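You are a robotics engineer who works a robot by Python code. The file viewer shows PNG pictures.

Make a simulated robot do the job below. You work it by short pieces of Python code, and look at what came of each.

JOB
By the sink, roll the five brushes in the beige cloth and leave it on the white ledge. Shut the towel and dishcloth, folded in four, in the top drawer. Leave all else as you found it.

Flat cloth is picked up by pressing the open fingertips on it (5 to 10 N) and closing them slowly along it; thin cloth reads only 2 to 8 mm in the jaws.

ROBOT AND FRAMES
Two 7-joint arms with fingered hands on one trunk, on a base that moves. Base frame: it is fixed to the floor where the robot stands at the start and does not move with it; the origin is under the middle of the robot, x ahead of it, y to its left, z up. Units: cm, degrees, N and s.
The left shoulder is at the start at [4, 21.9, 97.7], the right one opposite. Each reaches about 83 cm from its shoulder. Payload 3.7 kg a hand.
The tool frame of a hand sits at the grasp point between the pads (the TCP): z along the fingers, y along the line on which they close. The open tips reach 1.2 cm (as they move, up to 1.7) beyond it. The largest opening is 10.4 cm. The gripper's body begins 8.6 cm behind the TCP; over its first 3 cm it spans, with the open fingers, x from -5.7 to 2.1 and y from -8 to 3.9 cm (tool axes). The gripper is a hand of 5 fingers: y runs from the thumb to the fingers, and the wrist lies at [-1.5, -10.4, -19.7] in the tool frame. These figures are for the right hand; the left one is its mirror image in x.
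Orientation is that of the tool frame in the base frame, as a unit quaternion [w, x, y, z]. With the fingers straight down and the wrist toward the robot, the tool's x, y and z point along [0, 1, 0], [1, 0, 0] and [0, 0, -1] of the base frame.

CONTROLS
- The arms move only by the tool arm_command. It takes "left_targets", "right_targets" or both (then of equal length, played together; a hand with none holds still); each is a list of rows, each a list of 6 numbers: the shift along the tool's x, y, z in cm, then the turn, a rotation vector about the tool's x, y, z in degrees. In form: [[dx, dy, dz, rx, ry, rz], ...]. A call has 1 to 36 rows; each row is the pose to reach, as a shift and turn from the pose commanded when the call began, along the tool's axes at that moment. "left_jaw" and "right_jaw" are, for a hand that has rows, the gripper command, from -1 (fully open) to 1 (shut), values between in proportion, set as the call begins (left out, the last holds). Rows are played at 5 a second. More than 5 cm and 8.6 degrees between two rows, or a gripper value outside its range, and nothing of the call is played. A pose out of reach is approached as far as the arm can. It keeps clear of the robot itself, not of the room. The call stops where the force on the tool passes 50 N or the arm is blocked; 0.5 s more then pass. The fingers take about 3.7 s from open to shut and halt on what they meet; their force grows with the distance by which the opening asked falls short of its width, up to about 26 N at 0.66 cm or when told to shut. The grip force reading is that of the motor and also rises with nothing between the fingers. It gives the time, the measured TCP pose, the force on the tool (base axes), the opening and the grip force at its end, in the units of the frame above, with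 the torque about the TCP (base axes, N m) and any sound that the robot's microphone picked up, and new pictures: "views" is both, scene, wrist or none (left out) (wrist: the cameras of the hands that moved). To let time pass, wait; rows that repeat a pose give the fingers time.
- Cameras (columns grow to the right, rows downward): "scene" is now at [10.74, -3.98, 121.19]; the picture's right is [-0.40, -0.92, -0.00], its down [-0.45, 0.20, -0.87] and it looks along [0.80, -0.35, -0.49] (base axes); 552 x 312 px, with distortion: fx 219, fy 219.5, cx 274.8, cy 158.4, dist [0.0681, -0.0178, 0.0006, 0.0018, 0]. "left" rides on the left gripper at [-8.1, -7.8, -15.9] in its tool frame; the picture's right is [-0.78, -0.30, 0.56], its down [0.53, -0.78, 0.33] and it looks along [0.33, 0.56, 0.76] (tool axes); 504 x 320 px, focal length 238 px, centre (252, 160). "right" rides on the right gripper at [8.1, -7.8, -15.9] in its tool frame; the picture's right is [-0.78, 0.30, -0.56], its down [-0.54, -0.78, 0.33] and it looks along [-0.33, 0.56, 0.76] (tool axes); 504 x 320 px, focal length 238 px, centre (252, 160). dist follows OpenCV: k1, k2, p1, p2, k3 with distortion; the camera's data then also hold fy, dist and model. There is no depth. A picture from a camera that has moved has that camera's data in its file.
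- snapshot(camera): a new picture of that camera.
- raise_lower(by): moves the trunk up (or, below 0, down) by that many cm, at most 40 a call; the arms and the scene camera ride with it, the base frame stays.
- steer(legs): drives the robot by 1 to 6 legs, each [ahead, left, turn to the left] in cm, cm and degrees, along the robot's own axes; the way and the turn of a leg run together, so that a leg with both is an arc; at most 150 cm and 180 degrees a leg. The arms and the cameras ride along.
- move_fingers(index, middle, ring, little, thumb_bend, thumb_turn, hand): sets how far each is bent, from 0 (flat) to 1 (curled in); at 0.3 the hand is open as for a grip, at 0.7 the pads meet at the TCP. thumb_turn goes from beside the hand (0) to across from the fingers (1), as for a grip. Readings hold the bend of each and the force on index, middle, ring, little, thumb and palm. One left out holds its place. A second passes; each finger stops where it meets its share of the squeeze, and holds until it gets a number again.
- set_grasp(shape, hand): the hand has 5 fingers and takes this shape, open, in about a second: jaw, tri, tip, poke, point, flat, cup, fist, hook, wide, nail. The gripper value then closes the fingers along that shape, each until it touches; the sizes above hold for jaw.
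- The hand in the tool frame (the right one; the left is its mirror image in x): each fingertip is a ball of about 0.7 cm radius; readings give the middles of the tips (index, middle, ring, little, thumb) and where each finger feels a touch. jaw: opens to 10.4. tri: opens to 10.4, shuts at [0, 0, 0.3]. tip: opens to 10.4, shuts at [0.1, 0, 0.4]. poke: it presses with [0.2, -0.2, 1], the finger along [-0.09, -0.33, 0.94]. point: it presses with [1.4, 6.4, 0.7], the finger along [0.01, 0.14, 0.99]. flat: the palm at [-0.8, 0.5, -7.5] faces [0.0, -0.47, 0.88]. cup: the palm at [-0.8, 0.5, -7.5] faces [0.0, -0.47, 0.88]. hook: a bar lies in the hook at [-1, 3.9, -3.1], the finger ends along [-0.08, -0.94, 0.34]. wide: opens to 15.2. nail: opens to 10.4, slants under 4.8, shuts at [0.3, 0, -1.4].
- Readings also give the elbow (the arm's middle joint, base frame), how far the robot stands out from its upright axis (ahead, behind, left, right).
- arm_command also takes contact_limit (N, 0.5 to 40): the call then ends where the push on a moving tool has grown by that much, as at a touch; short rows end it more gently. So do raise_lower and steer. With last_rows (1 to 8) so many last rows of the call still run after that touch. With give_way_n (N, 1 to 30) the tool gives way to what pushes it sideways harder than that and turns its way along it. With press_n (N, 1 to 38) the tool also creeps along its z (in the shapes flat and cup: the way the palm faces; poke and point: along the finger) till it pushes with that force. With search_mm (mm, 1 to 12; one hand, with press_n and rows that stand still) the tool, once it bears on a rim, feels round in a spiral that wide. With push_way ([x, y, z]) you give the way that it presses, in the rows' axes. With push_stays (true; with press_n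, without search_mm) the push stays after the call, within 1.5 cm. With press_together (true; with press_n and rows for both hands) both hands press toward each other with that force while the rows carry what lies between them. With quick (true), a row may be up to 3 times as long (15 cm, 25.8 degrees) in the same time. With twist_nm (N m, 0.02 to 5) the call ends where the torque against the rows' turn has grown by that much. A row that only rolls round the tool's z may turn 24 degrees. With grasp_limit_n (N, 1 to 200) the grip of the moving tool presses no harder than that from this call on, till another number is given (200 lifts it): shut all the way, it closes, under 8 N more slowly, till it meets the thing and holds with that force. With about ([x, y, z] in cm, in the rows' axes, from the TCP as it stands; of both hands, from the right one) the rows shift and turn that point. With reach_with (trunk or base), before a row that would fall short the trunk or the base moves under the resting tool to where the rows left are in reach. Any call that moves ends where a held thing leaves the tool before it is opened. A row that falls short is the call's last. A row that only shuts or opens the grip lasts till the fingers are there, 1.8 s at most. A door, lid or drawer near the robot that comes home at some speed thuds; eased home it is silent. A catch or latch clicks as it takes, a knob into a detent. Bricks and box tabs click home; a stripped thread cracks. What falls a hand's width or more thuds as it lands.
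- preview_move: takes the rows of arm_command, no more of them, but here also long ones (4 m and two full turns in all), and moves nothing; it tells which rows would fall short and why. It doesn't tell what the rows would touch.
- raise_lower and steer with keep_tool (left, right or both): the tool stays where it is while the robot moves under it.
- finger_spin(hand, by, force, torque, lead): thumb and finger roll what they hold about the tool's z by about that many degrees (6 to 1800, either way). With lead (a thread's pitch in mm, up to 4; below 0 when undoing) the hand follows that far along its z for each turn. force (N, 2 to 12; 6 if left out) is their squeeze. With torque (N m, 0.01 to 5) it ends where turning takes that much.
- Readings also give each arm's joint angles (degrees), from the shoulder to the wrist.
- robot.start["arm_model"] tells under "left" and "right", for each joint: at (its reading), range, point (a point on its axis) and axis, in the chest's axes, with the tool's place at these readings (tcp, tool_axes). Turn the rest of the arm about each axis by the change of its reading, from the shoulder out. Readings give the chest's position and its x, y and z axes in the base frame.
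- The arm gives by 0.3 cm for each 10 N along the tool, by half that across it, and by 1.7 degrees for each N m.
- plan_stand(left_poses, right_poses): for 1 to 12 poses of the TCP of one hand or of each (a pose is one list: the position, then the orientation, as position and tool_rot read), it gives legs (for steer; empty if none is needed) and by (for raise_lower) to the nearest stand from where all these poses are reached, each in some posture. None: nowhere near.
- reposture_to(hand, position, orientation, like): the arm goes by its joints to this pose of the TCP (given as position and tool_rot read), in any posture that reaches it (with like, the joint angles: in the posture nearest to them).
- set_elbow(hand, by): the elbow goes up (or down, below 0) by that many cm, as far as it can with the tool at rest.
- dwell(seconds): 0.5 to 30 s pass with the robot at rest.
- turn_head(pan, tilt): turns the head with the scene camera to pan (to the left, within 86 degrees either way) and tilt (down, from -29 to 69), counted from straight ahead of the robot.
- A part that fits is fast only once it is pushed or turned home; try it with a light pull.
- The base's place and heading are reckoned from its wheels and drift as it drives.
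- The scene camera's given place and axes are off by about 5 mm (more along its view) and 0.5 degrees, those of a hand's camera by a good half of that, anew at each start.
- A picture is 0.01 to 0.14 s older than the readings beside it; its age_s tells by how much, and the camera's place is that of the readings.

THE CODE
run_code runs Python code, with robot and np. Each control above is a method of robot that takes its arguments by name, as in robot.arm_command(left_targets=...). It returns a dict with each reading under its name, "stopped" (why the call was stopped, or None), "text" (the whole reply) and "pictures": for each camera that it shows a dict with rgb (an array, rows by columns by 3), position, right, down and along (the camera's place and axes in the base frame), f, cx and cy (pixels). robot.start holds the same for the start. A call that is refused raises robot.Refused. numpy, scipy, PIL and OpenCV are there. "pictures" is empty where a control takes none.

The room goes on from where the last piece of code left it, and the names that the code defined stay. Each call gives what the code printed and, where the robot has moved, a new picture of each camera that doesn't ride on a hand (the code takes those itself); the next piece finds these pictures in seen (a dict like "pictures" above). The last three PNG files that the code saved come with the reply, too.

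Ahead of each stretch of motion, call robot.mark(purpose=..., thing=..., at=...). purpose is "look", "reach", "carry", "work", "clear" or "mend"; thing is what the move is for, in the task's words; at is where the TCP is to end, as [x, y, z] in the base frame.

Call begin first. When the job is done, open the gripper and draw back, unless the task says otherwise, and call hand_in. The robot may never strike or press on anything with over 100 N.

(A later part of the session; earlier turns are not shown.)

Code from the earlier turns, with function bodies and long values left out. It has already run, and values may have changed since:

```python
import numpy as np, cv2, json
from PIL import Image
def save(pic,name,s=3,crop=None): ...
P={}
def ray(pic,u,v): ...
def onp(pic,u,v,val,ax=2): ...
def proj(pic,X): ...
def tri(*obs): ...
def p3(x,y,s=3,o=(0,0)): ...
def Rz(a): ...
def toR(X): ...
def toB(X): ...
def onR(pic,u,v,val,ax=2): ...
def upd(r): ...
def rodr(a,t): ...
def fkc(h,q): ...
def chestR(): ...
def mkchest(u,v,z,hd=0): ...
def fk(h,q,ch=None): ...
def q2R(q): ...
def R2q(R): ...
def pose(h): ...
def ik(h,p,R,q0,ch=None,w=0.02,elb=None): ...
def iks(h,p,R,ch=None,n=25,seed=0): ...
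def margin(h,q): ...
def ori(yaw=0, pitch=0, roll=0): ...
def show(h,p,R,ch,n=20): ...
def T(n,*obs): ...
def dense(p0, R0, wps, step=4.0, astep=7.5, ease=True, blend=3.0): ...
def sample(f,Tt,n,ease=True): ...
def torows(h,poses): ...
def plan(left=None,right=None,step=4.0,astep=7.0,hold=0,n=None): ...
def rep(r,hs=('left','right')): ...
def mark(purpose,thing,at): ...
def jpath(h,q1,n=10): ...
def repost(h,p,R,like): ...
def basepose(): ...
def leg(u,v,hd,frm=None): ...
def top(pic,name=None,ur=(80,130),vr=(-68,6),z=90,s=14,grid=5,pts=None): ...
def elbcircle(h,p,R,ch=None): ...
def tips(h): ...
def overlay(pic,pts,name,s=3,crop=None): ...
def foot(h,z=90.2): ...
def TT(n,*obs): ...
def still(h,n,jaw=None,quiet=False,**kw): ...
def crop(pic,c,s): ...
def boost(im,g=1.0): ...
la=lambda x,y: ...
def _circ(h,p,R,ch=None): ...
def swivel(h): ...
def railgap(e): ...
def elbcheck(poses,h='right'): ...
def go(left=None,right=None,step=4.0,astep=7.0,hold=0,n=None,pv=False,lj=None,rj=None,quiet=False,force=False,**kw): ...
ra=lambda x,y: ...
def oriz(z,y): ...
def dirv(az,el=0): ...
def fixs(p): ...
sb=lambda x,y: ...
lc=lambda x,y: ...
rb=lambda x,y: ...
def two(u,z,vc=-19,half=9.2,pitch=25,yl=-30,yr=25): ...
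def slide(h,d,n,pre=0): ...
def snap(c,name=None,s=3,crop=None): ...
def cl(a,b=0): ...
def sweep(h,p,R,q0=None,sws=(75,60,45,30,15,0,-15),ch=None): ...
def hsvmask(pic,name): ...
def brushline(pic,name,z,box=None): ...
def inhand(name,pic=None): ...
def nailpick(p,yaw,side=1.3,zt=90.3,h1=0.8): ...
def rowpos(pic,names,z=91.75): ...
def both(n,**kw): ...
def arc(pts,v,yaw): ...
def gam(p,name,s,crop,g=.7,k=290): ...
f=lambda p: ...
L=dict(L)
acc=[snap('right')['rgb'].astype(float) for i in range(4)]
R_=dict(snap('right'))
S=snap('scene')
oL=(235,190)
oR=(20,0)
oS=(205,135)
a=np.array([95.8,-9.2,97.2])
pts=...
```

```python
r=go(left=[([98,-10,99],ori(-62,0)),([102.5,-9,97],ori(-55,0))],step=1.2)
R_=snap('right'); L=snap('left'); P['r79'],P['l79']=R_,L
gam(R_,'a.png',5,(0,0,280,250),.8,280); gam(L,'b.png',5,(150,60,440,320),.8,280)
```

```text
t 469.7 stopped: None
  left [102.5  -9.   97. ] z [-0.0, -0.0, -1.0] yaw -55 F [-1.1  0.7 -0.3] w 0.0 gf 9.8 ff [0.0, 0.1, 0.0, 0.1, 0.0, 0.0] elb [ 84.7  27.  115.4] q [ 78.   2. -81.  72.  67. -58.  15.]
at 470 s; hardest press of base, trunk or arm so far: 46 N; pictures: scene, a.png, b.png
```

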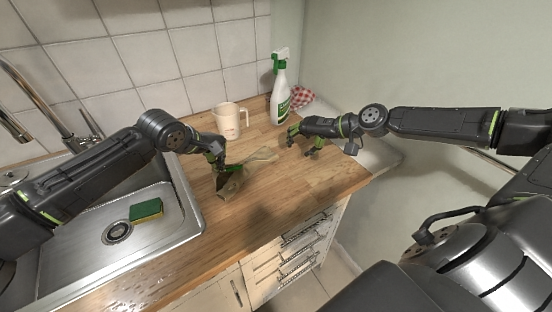

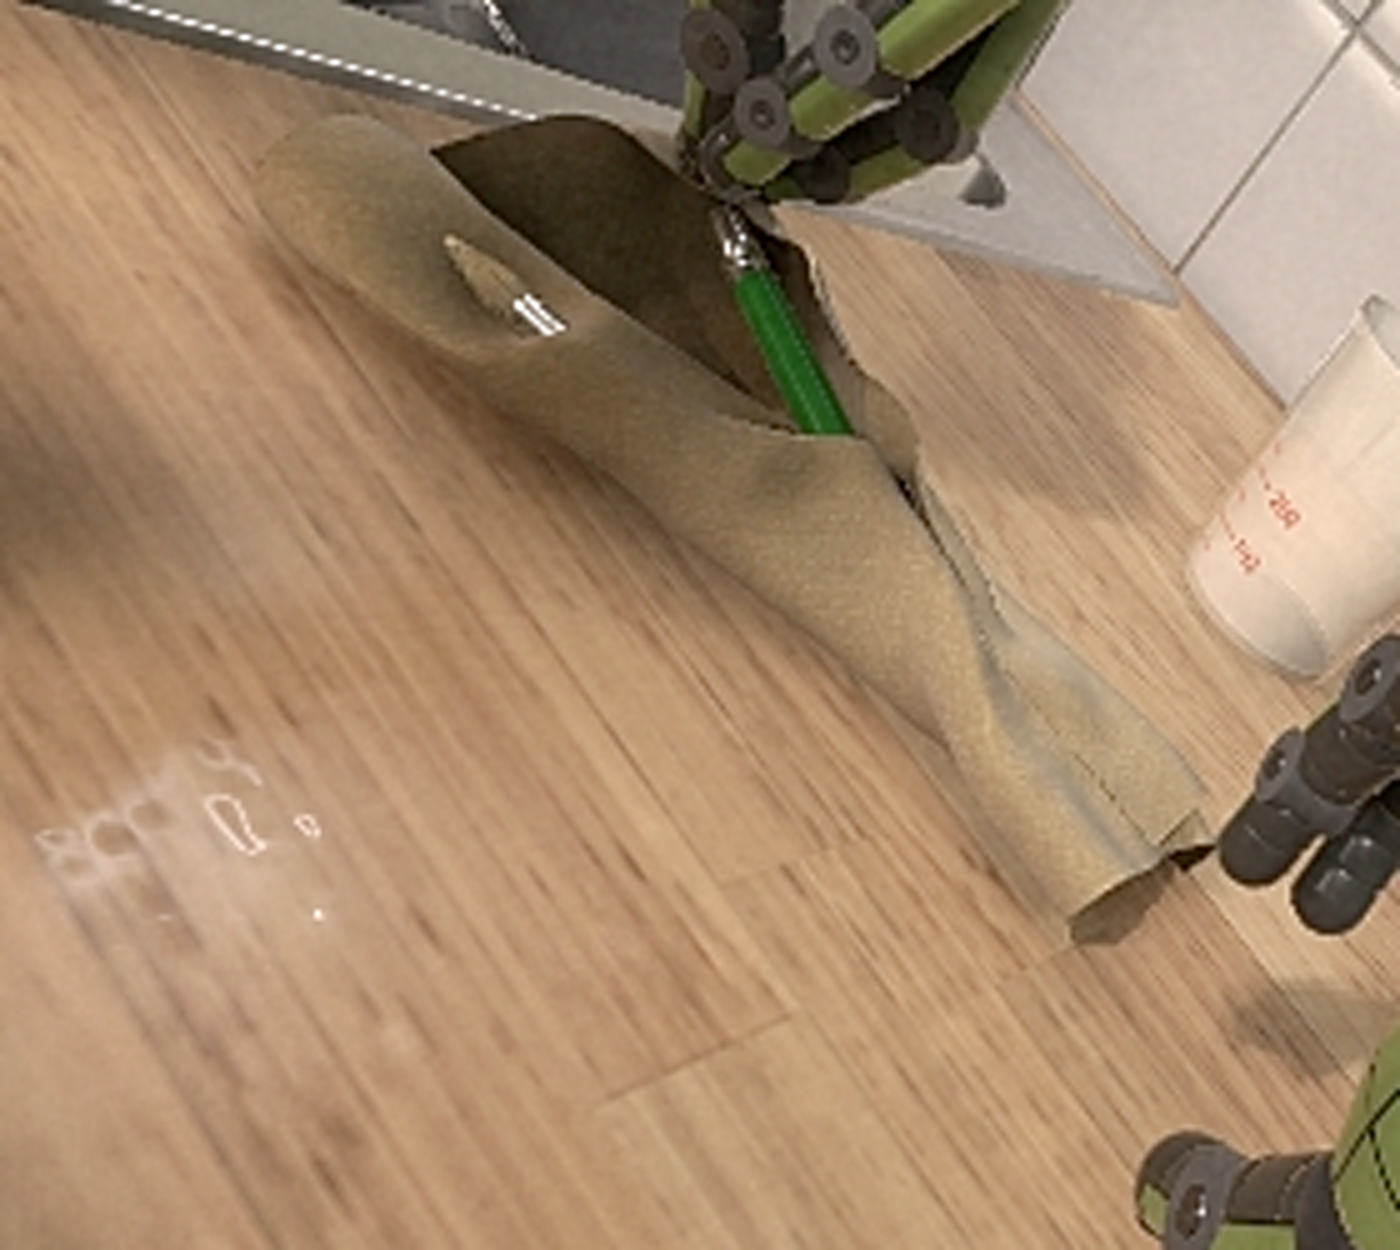

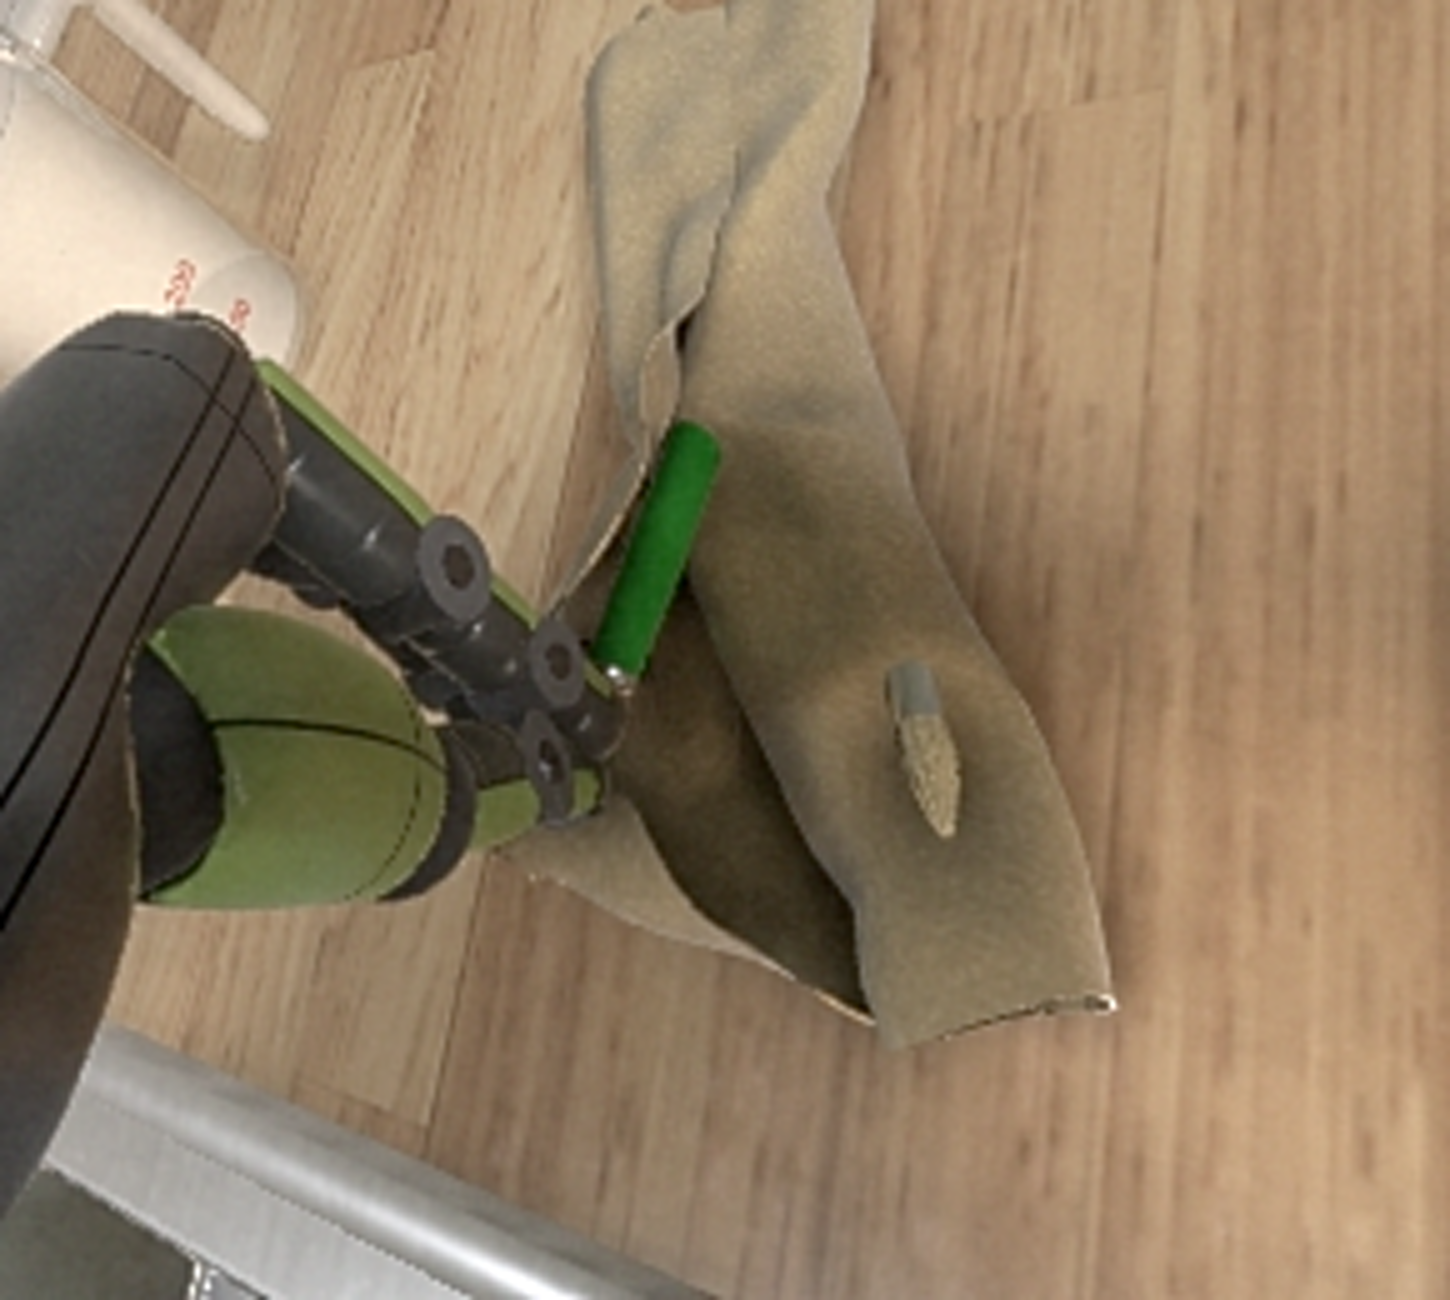

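```python
S=snap('scene'); R_=snap('right'); L=snap('left'); P['r79'],P['l79'],P['s79']=R_,L,S
o=(150,60)
TT('green hole',(L,*p3(695,432,5,o)),(R_,*p3(828,445,5)))
TT('green ferrule',(L,*p3(617,675,5,o)),(R_,*p3(748,275,5)))
TT('2 tip',(L,*p3(948,835,5,o)),(R_,*p3(447,238,5)))
TT('2 hole',(L,*p3(905,668,5,o)),(R_,*p3(545,330,5)))
TT('near end',(L,*p3(1112,1003,5,o)),(R_,*p3(258,180,5)))
a=top(L,None,(90,110),(-35,-2),92.8,24); b=top(R_,None,(90,110),(-35,-2),92.8,24);c=top(S,None,(90,110),(-35,-2),92.8,24)
Image.fromarray(np.vstack([np.hstack([a,b]),np.hstack([c,c*0])])).save('a.png')
gam(R_,'b.png',10,(170,100,270,200),.7,300)
```

```text
green hole [102.  -15.2  94.1] [0.06, 0.06]
green ferrule [102.3 -10.3  94.9] [0.1, 0.1]
2 tip [96.7 -8.7 93.3] [0.03, 0.03]
2 hole [ 97.6 -11.2  93.2] [0.14, 0.14]
near end [94.4 -6.7 92.5] [0.08, 0.08]
at 473 s; hardest press of base, trunk or arm so far: 46 N; pictures: a.png, b.png
```

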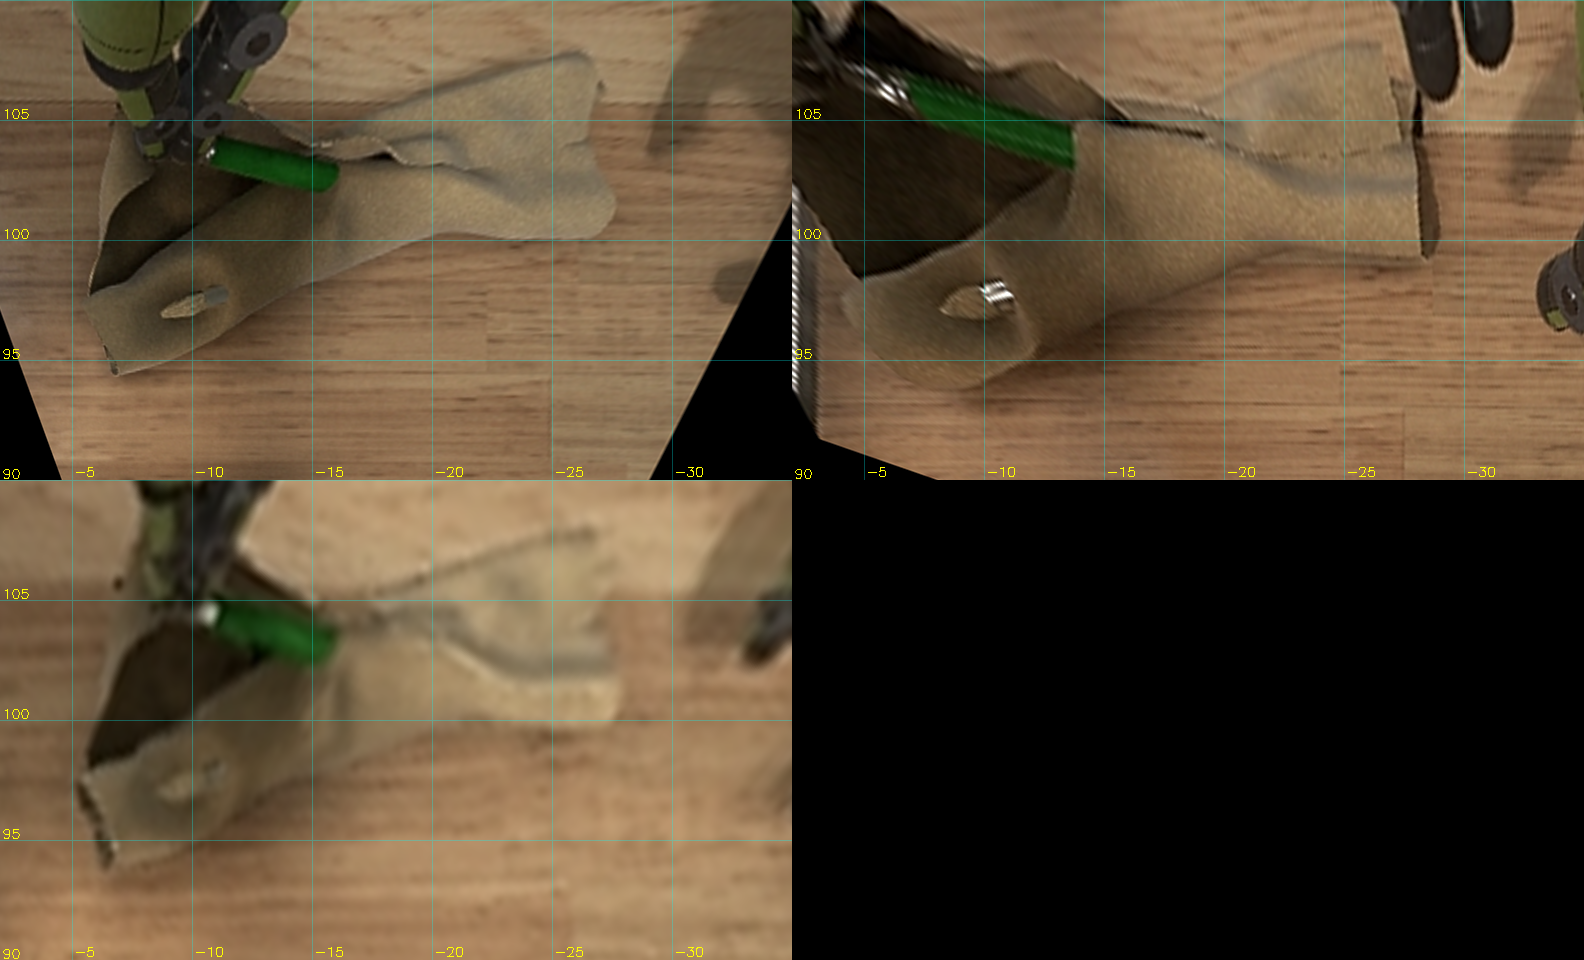

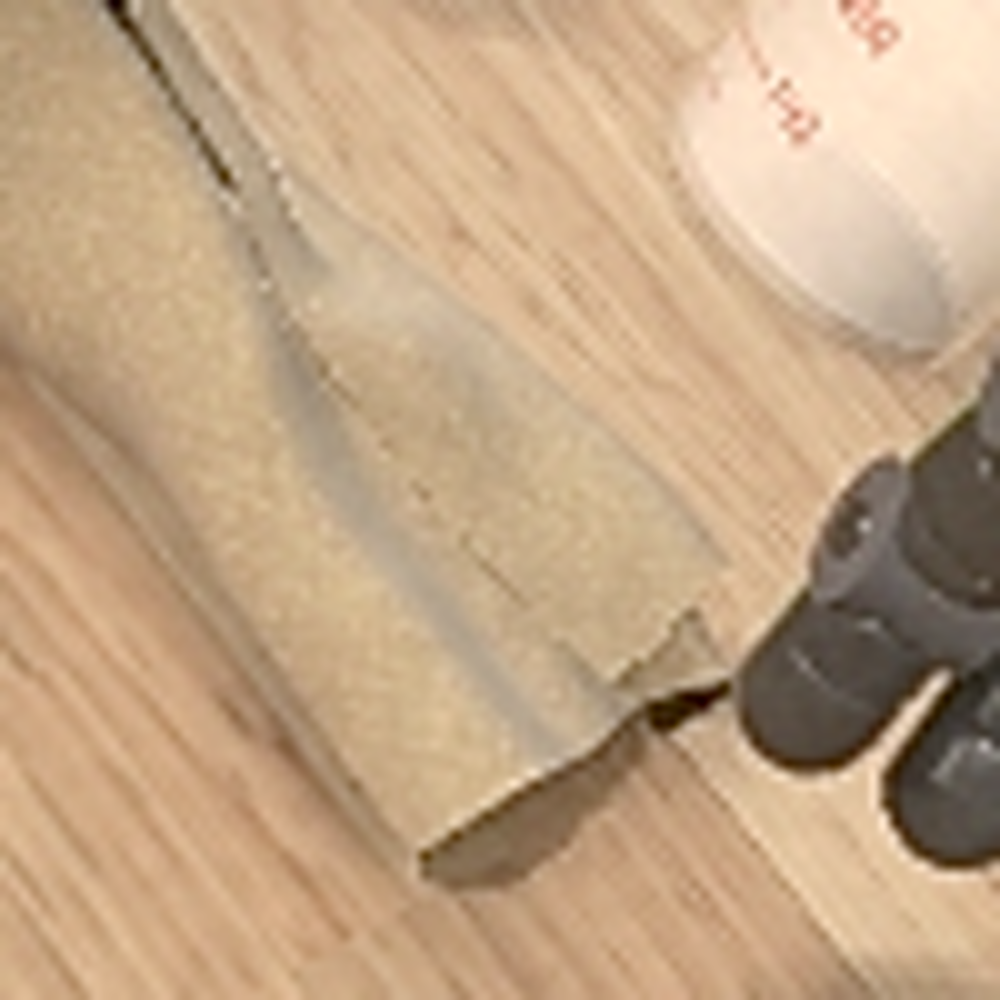

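```python
mark('mend','green brush',[101.6,-21.8,94.3])
r=go(right=[([99,-27,99],ori(28,10)),([101.6,-21.8,97],ori(22,0))],rj=0.88,step=2.5,astep=5,n=8)
r=go(right=[([101.6,-21.8,92.8],ori(22,0))],step=.6,contact_limit=2.5)
print(tips('right'))
R_=snap('right'); L=snap('left')
gam(R_,'a.png',4,(0,0,360,300),.8,280); gam(L,'b.png',5,(150,40,440,300),.8,280)
```

```text
t 475.2 stopped: None
  right [101.5 -21.8  97. ] z [-0.0, -0.0, -1.0] yaw 22 F [-0.1  0.5  0.2] w 0.76 gf 0.1 ff [0.0, 0.0, 0.1, 0.0, 0.0, 0.0] elb [ 68.1 -41.5 109. ] q [ 44.  55. -37. 105.  60. -72.  13.]
t 477.7 stopped: stopped in row 9 (right hand): the force on the tool changed by as much as was asked; the commanded pose now lies on the row's line, as far along as the tool got
  right [101.7 -21.8  93.8] z [0.0, 0.0, -1.0] yaw 22 F [-0.3 -0.3  1.1] w 0.76 gf 0.0 ff [0.1, 0.0, 0.1, 0.0, 0.1, 0.0] elb [ 67.2 -41.3 107.9] q [ 40.  54. -38. 103.  58. -66.  12.]
[[102.3 -20.6  93.4]
 [102.9 -22.3  93.3]
 [102.  -24.4  99.3]
 [102.3 -25.4 100. ]
 [100.6 -22.2  93.5]]
at 478 s; hardest press of base, trunk or arm so far: 46 N; pictures: scene, a.png, b.png
```

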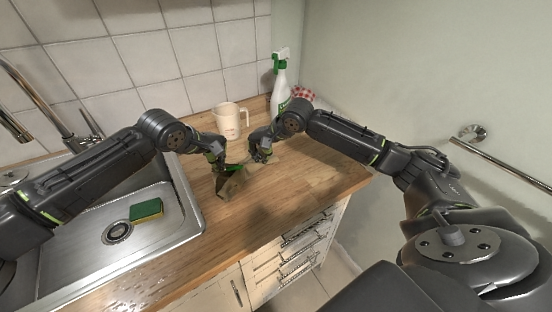

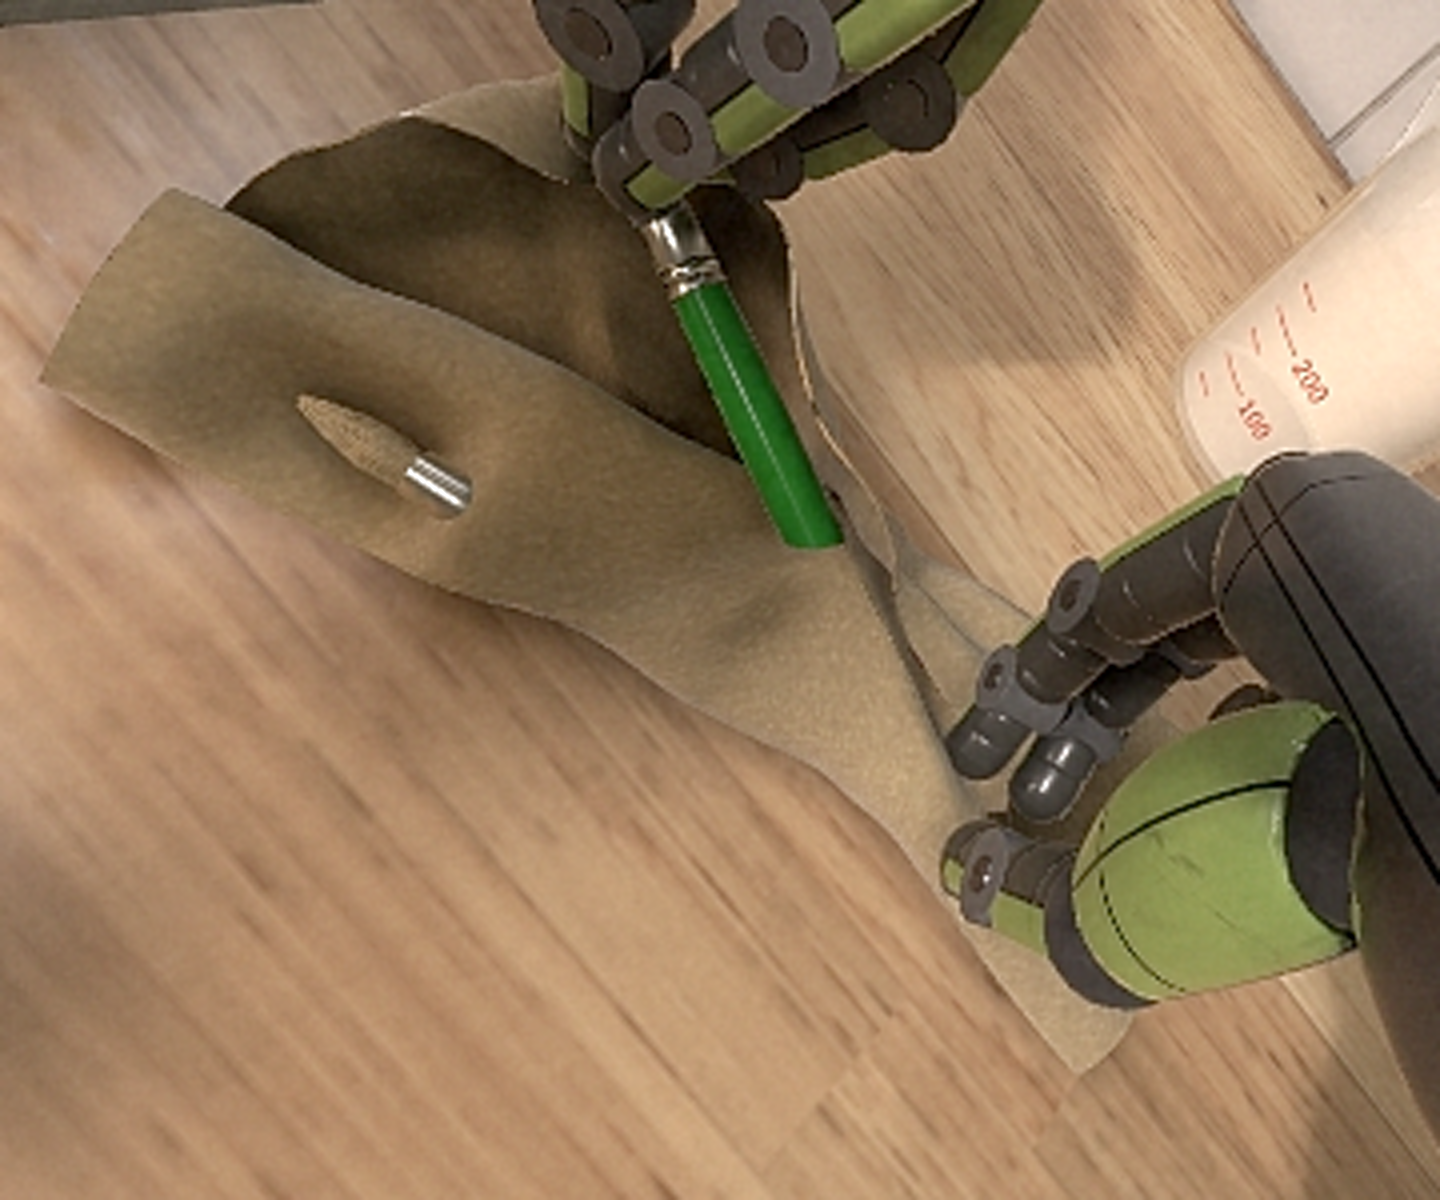

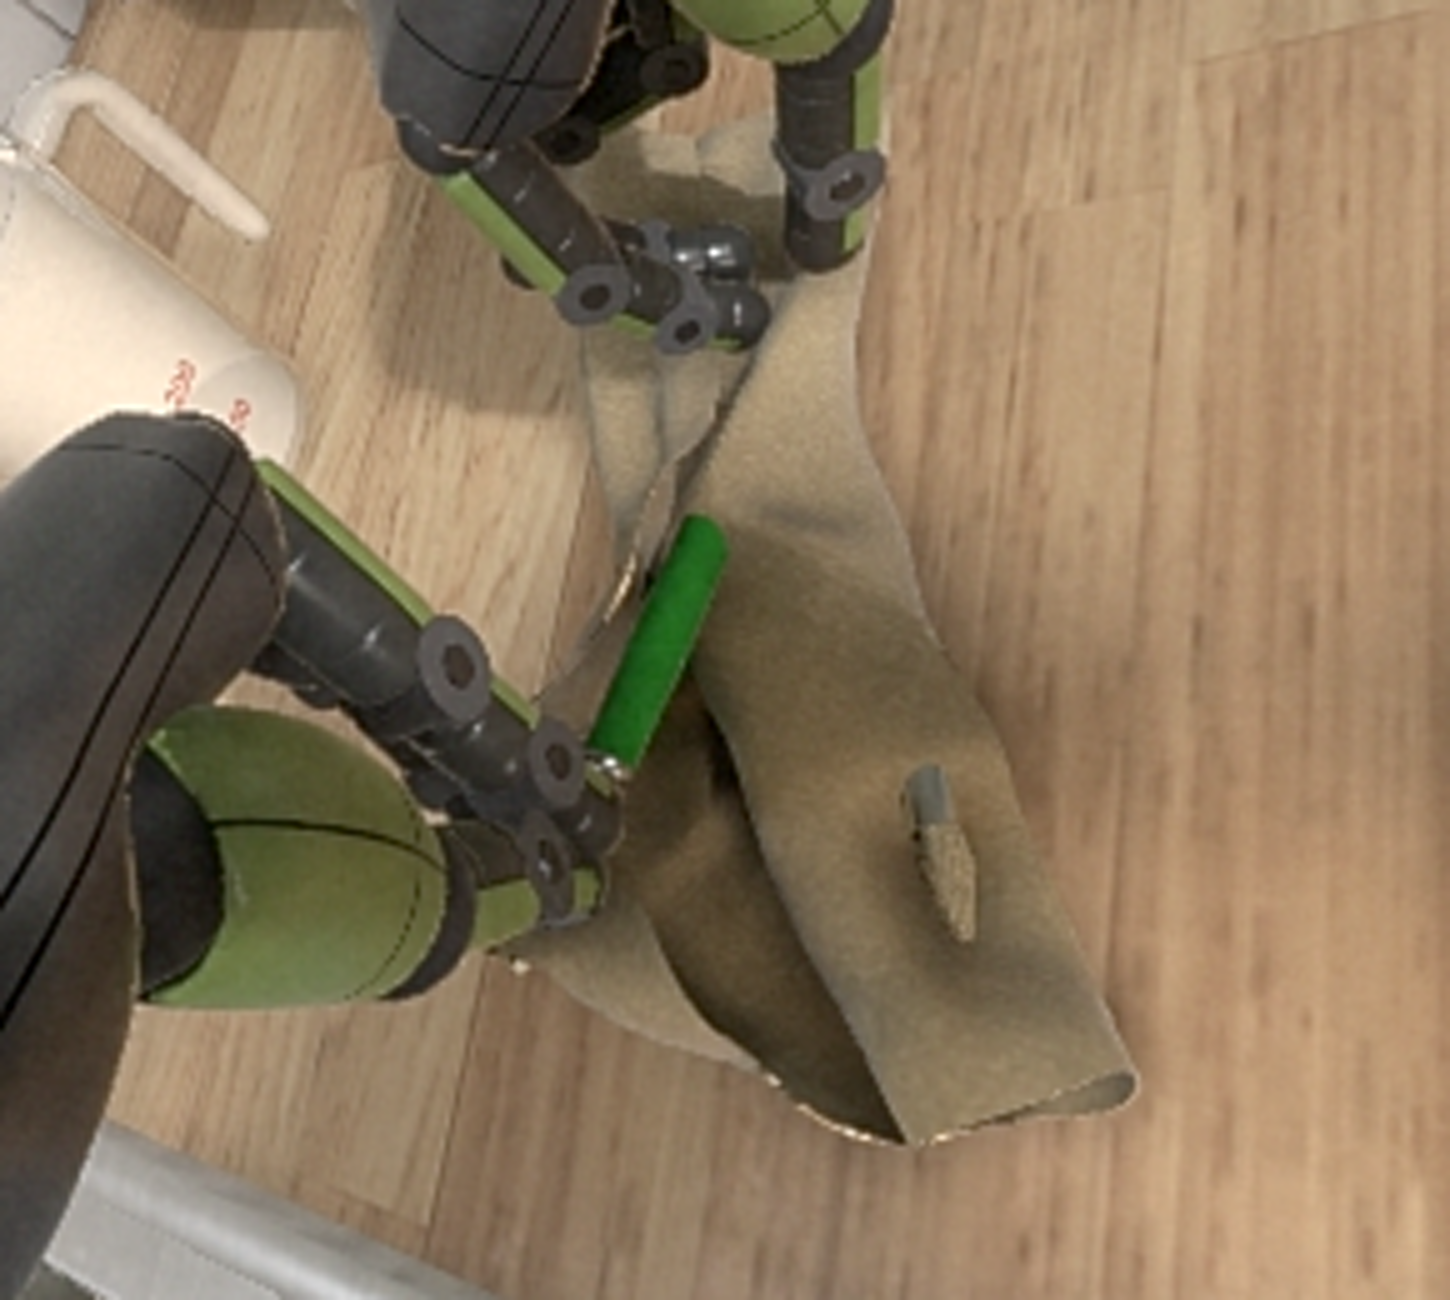

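```python
r=still('right',3,press_n=3,push_stays=True)
r=go(left=[([103.3,-6.0,96.7],ori(-55,0))],step=.7,contact_limit=3)
R_=snap('right'); L=snap('left')
gam(R_,'a.png',4,(0,0,360,300),.8,280); gam(L,'b.png',5,(150,40,440,300),.8,280)
```

```text
t 482.9 stopped: None
  right [101.6 -21.8  93.7] z [0.0, 0.01, -1.0] yaw 22 F [-0.4 -0.3  1.9] w 0.74 gf 0.1 ff [0.0, 0.1, 0.1, 0.1, 0.1, 0.0] elb [ 67.2 -41.3 107.8] q [ 40.  54. -38. 103.  58. -66.  12.]
t 485.1 stopped: None
  left [103.3  -6.   96.8] z [-0.0, -0.0, -1.0] yaw -55 F [-1.7 -0.9  0.3] w 0.0 gf 9.5 ff [0.0, 0.4, 0.1, 0.0, 0.0, 0.0] elb [ 84.5  29.5 115. ] q [ 77.   7. -80.  75.  68. -58.  13.]
at 485 s; hardest press of base, trunk or arm so far: 46 N; pictures: scene, a.png, b.png
```

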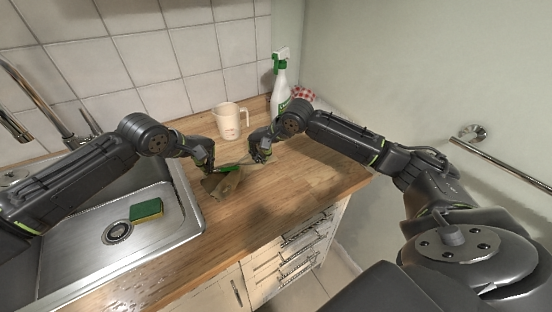

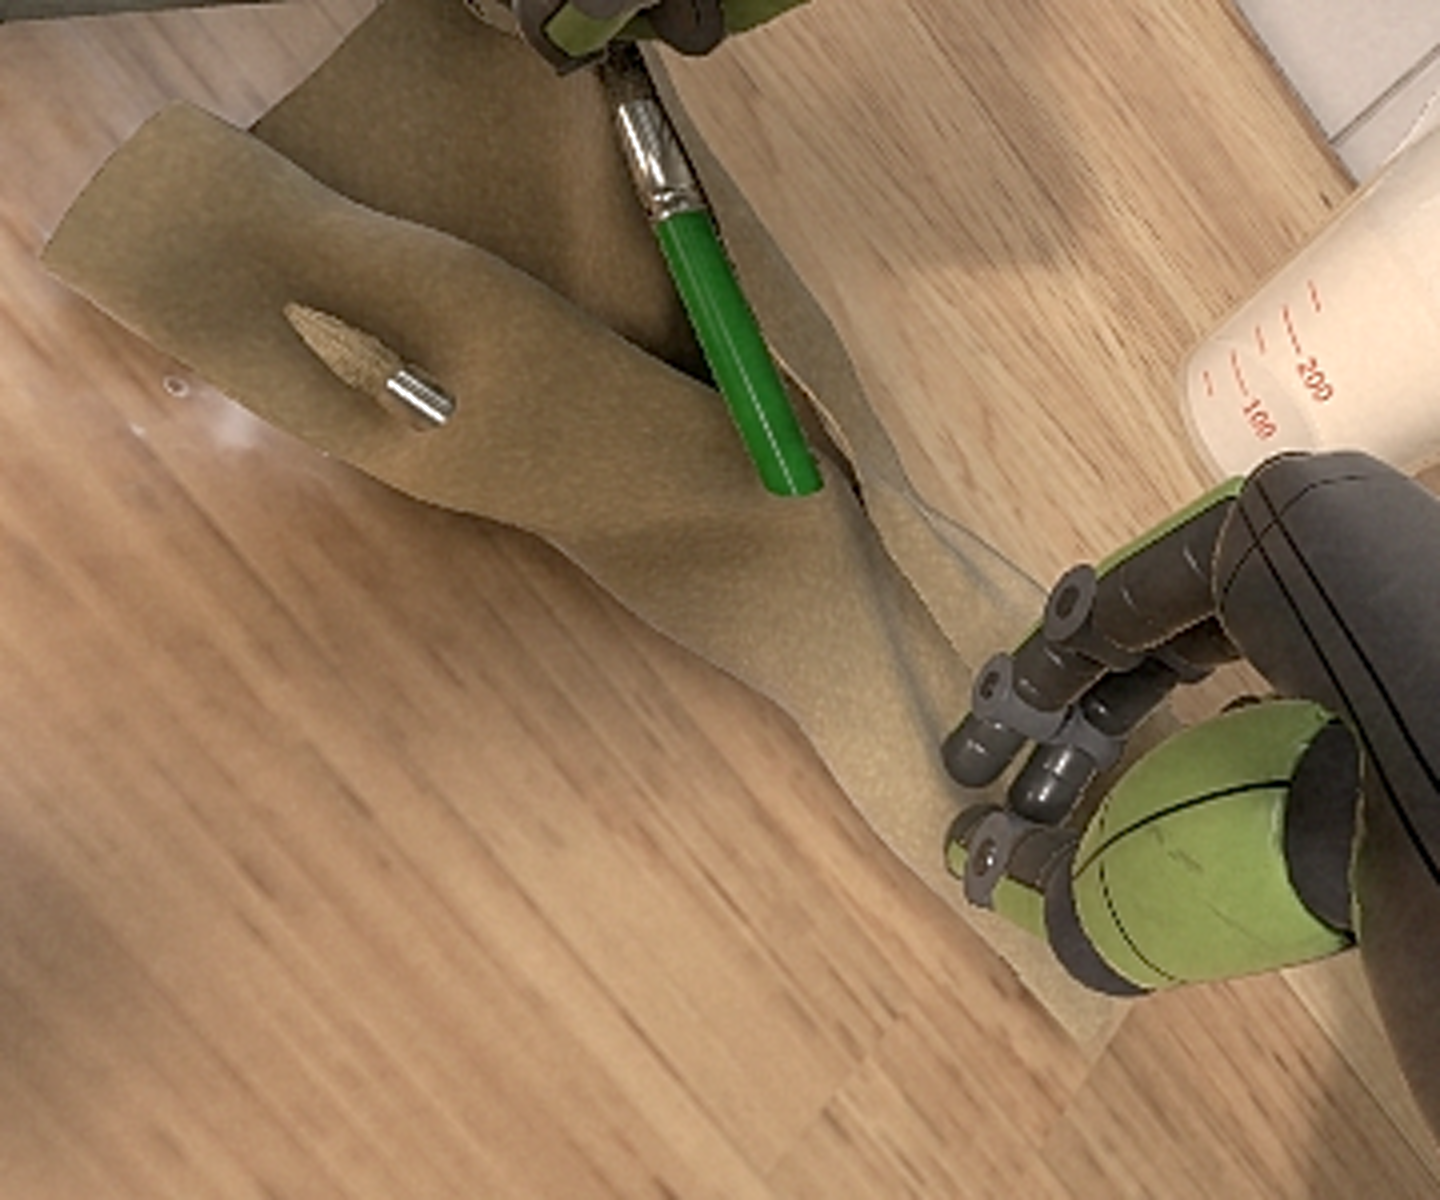

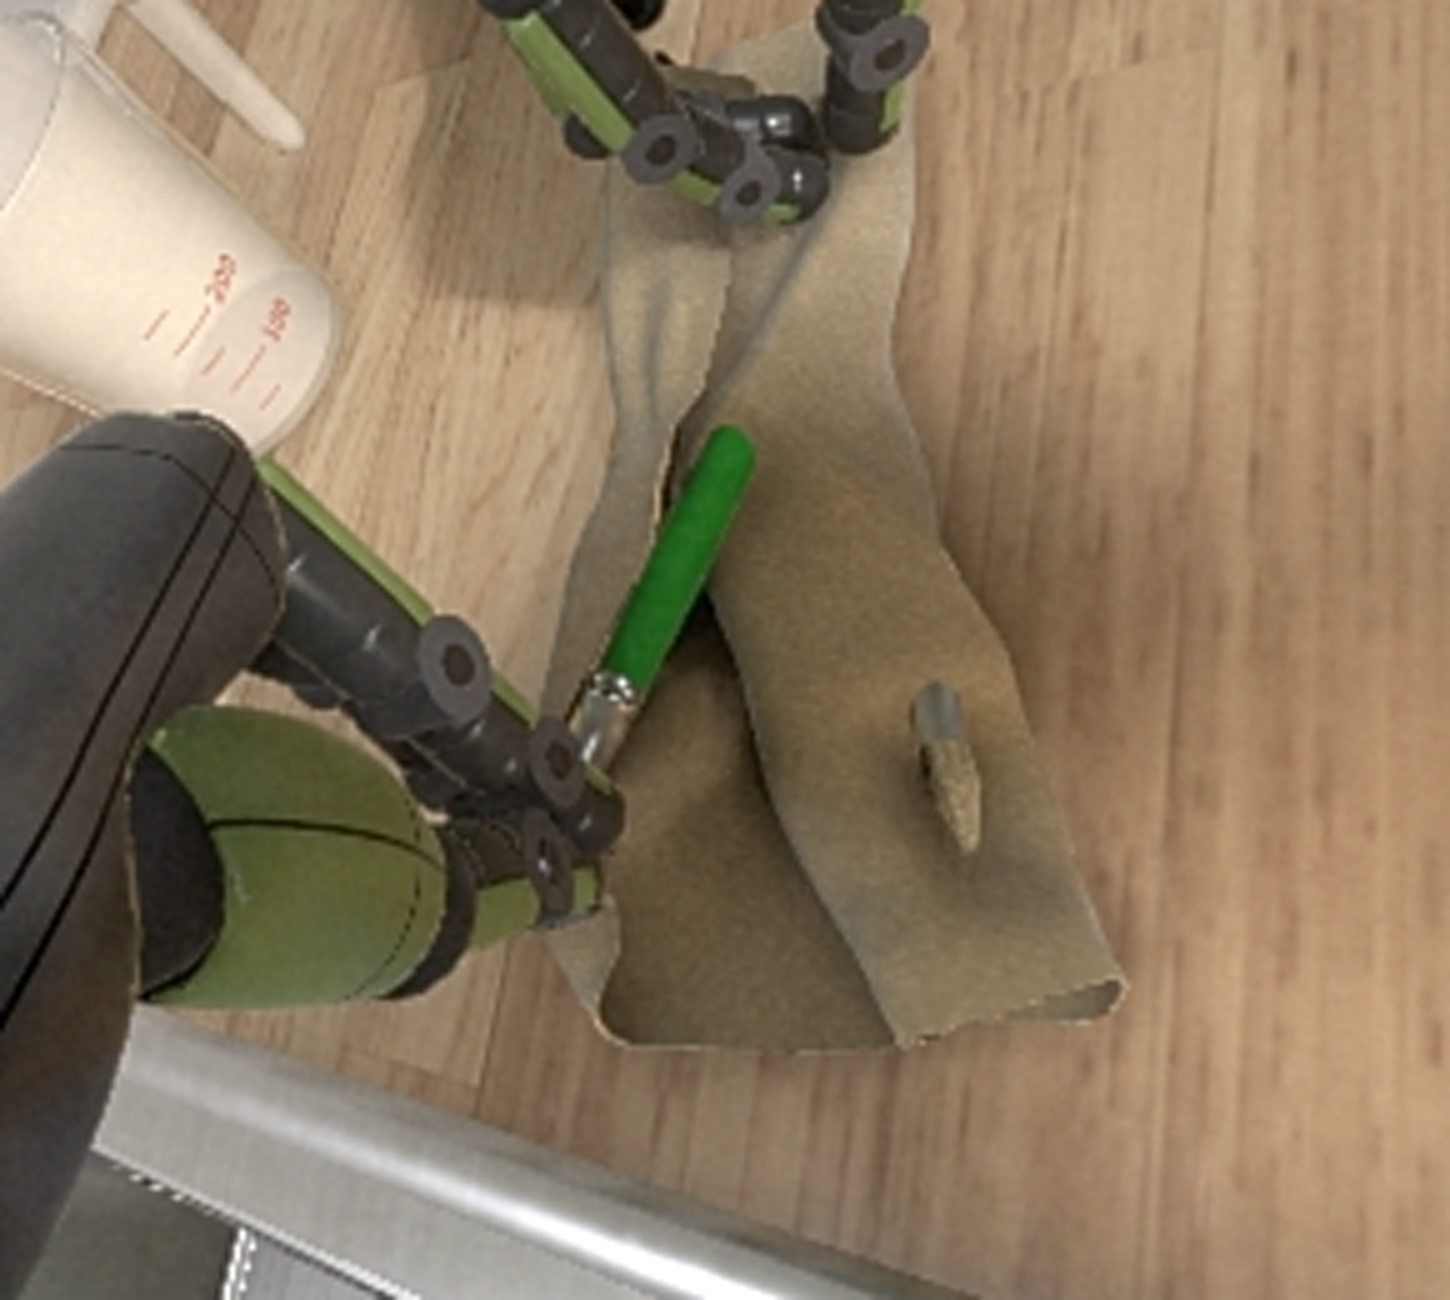

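```python
r=go(left=[([106.2,-6.6,95.6],ori(-52,0)),([107.3,-7.6,93.2],ori(-50,0))],step=1.0,contact_limit=3)
R_=snap('right'); L=snap('left'); P['r80'],P['l80']=R_,L
gam(R_,'a.png',4,(0,0,360,300),.8,280); gam(L,'b.png',4,(150,40,500,320),.8,280)
```

```text
t 487.9 stopped: stopped in row 7 (left hand): the force on the tool changed by as much as was asked; the commanded pose now lies on the row's line, as far along as the tool got
  left [106.8  -7.   94.5] z [0.0, 0.0, -1.0] yaw -51 F [-1.   1.6  1.2] w 0.0 gf 5.0 ff [0.0, 1.2, 0.1, 0.1, 0.0, 0.0] elb [ 84.4  26.3 114.2] q [ 76.   1. -80.  62.  67. -55.  10.]
at 488 s; hardest press of base, trunk or arm so far: 46 N; pictures: scene, a.png, b.png
```

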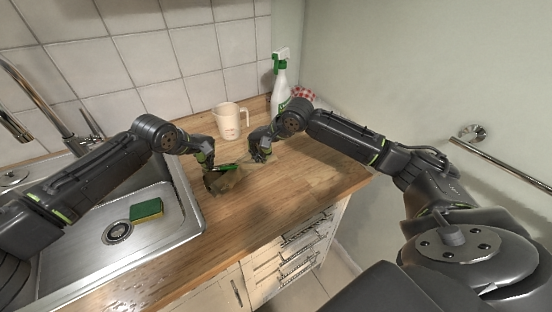

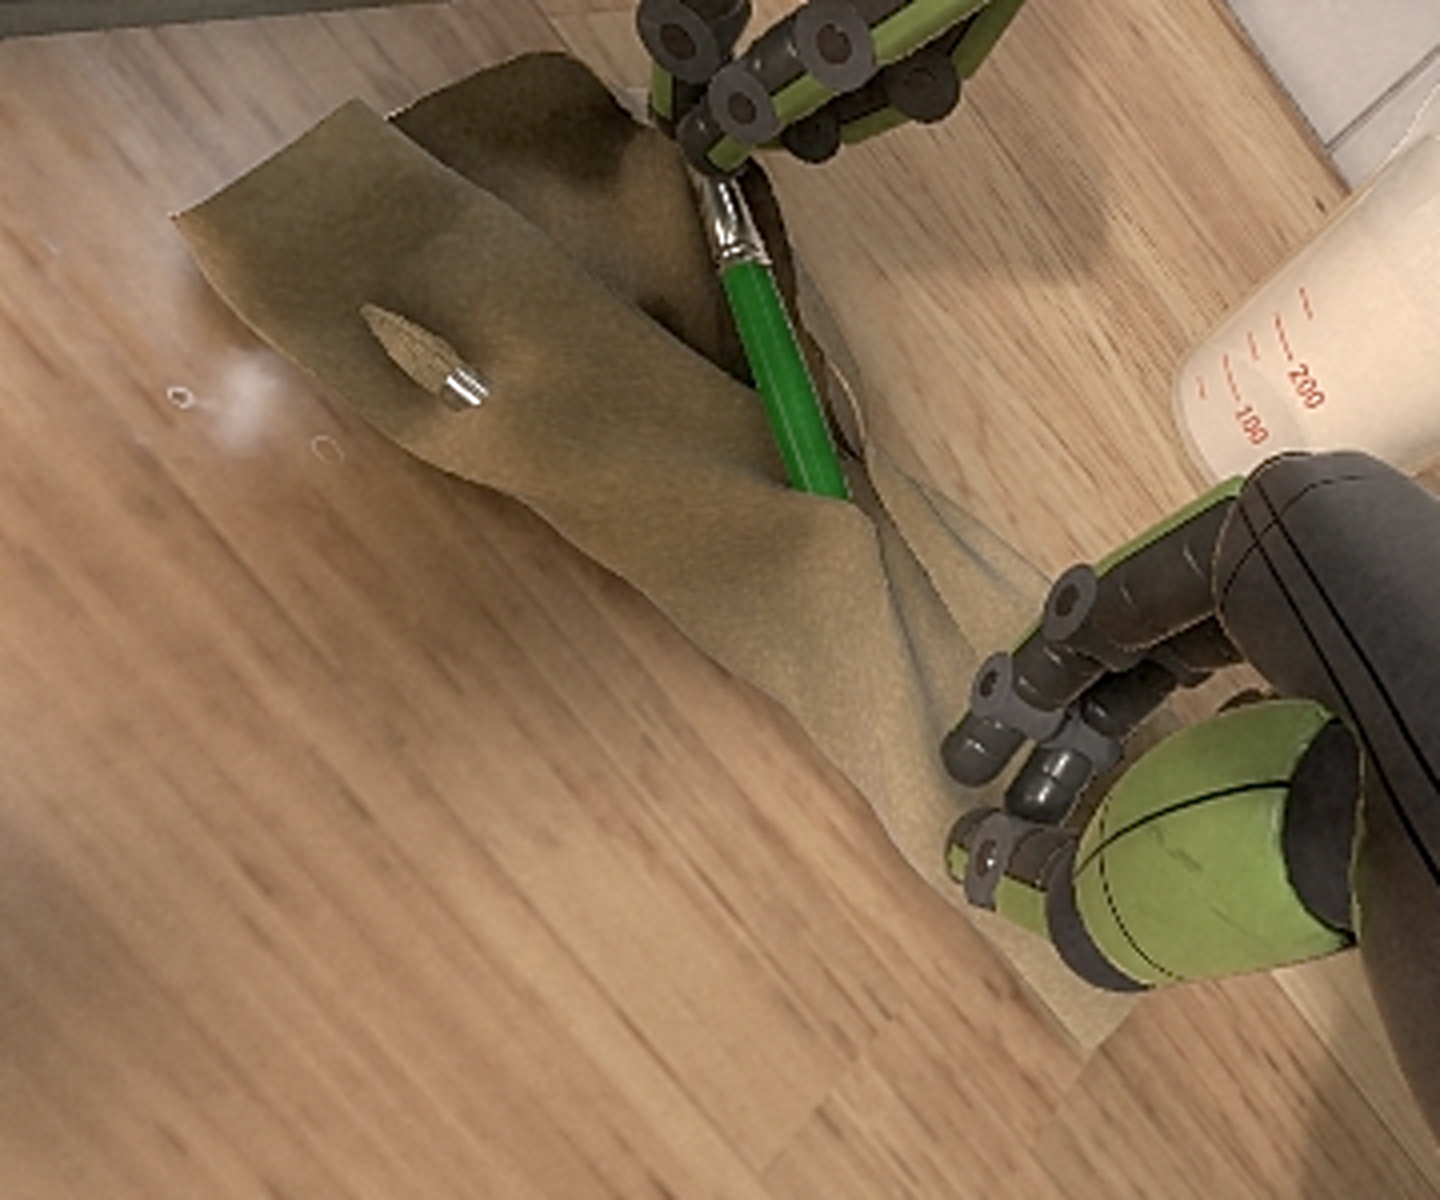

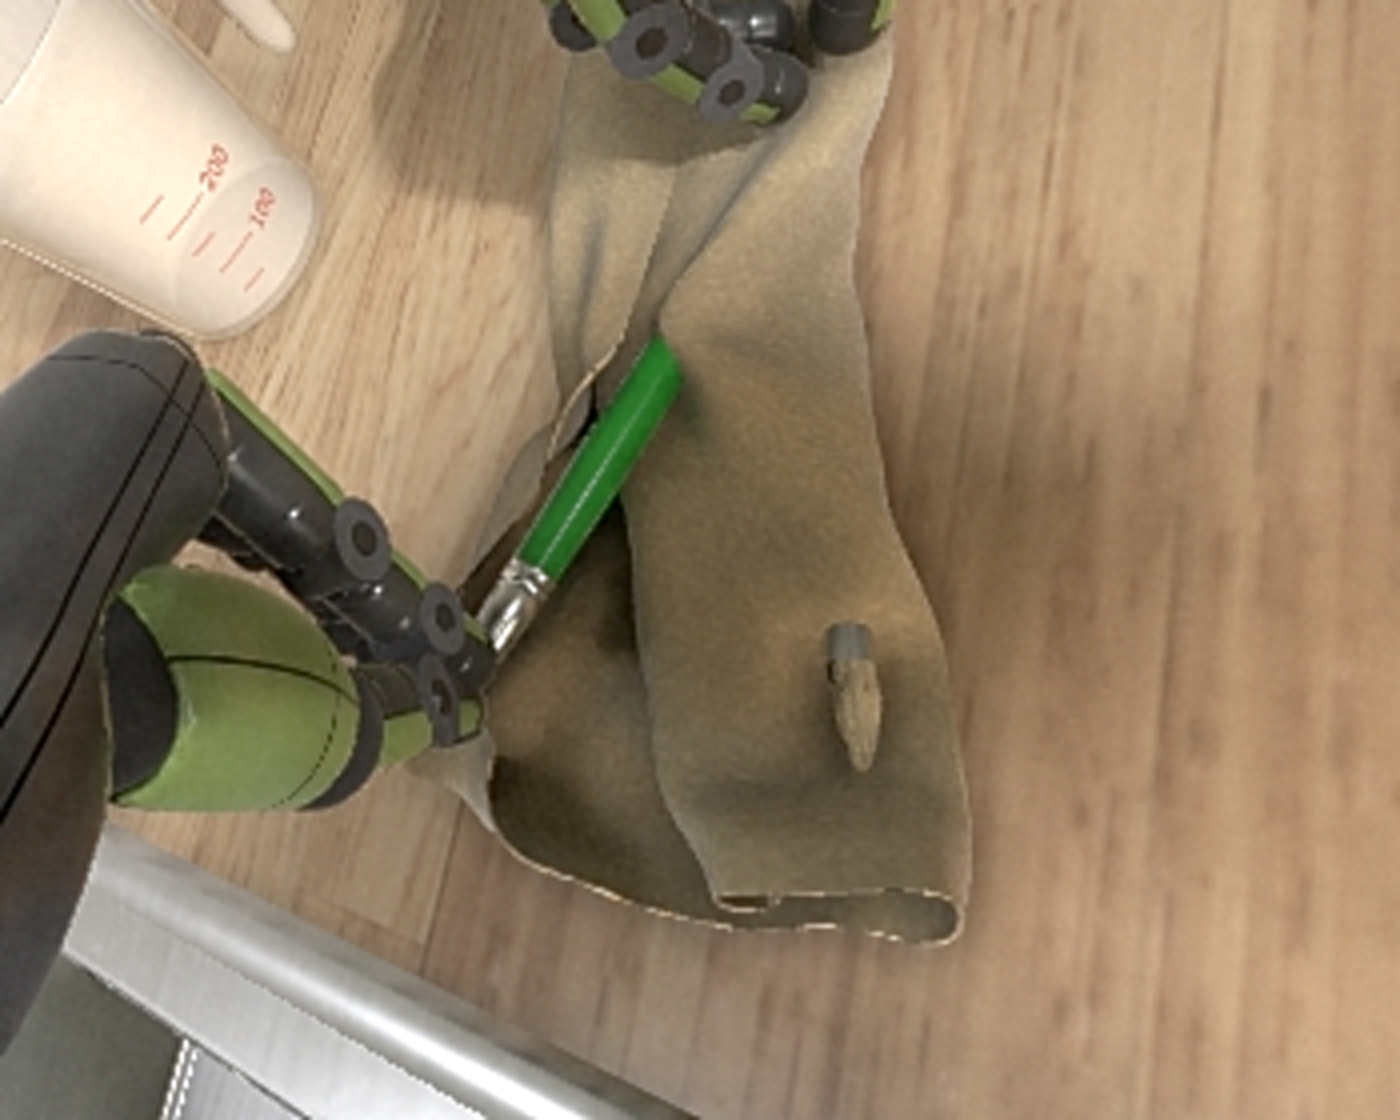

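```python
o=(150,40)
a=TT('green hole',(L,*p3(665,360,4,o)),(R_,*p3(818,490,4)))
b=TT('green ferrule',(L,*p3(537,570,4,o)),(R_,*p3(745,265,4)))
d=(b-a)/np.linalg.norm(b-a); print(d,'tip',b+4.6*d,'end',b-12.9*d)
TT('2 tip',(L,*p3(864,770,4,o)),(R_,*p3(363,306,4)))
TT('2 hole',(L,*p3(846,632,4,o)),(R_,*p3(472,396,4)))
TT('near end',(L,*p3(960,915,4,o)),(R_,*p3(172,215,4)))
TT('inner top',(L,*p3(718,900,4,o)),(R_,*p3(353,100,4)))
print(tips('left')); S=snap('scene'); gam(S,'a.png',12,(185,130,295,215),.7,290)
```

```text
green hole [103.7 -14.3  93. ] [0.02, 0.02]
green ferrule [105.3  -9.4  93.5] [0.13, 0.13]
[0.3 0.9 0.1] tip [106.8  -5.   93.9] end [101.2 -21.5  92.3]
2 tip [98.9 -7.  91.9] [0.06, 0.06]
2 hole [99.4 -9.3 92. ] [0.1, 0.1]
near end [97.1 -5.2 92.8] [0.14, 0.14]
inner top [100.4  -4.4  93.7] [0.04, 0.04]
[[106.2  -7.4  94.3]
 [107.5  -6.7  94. ]
 [108.4  -5.  100.7]
 [109.2  -4.2 101.3]
 [106.3  -6.4  94.1]]
at 488 s; hardest press of base, trunk or arm so far: 46 N; pictures: a.png
```

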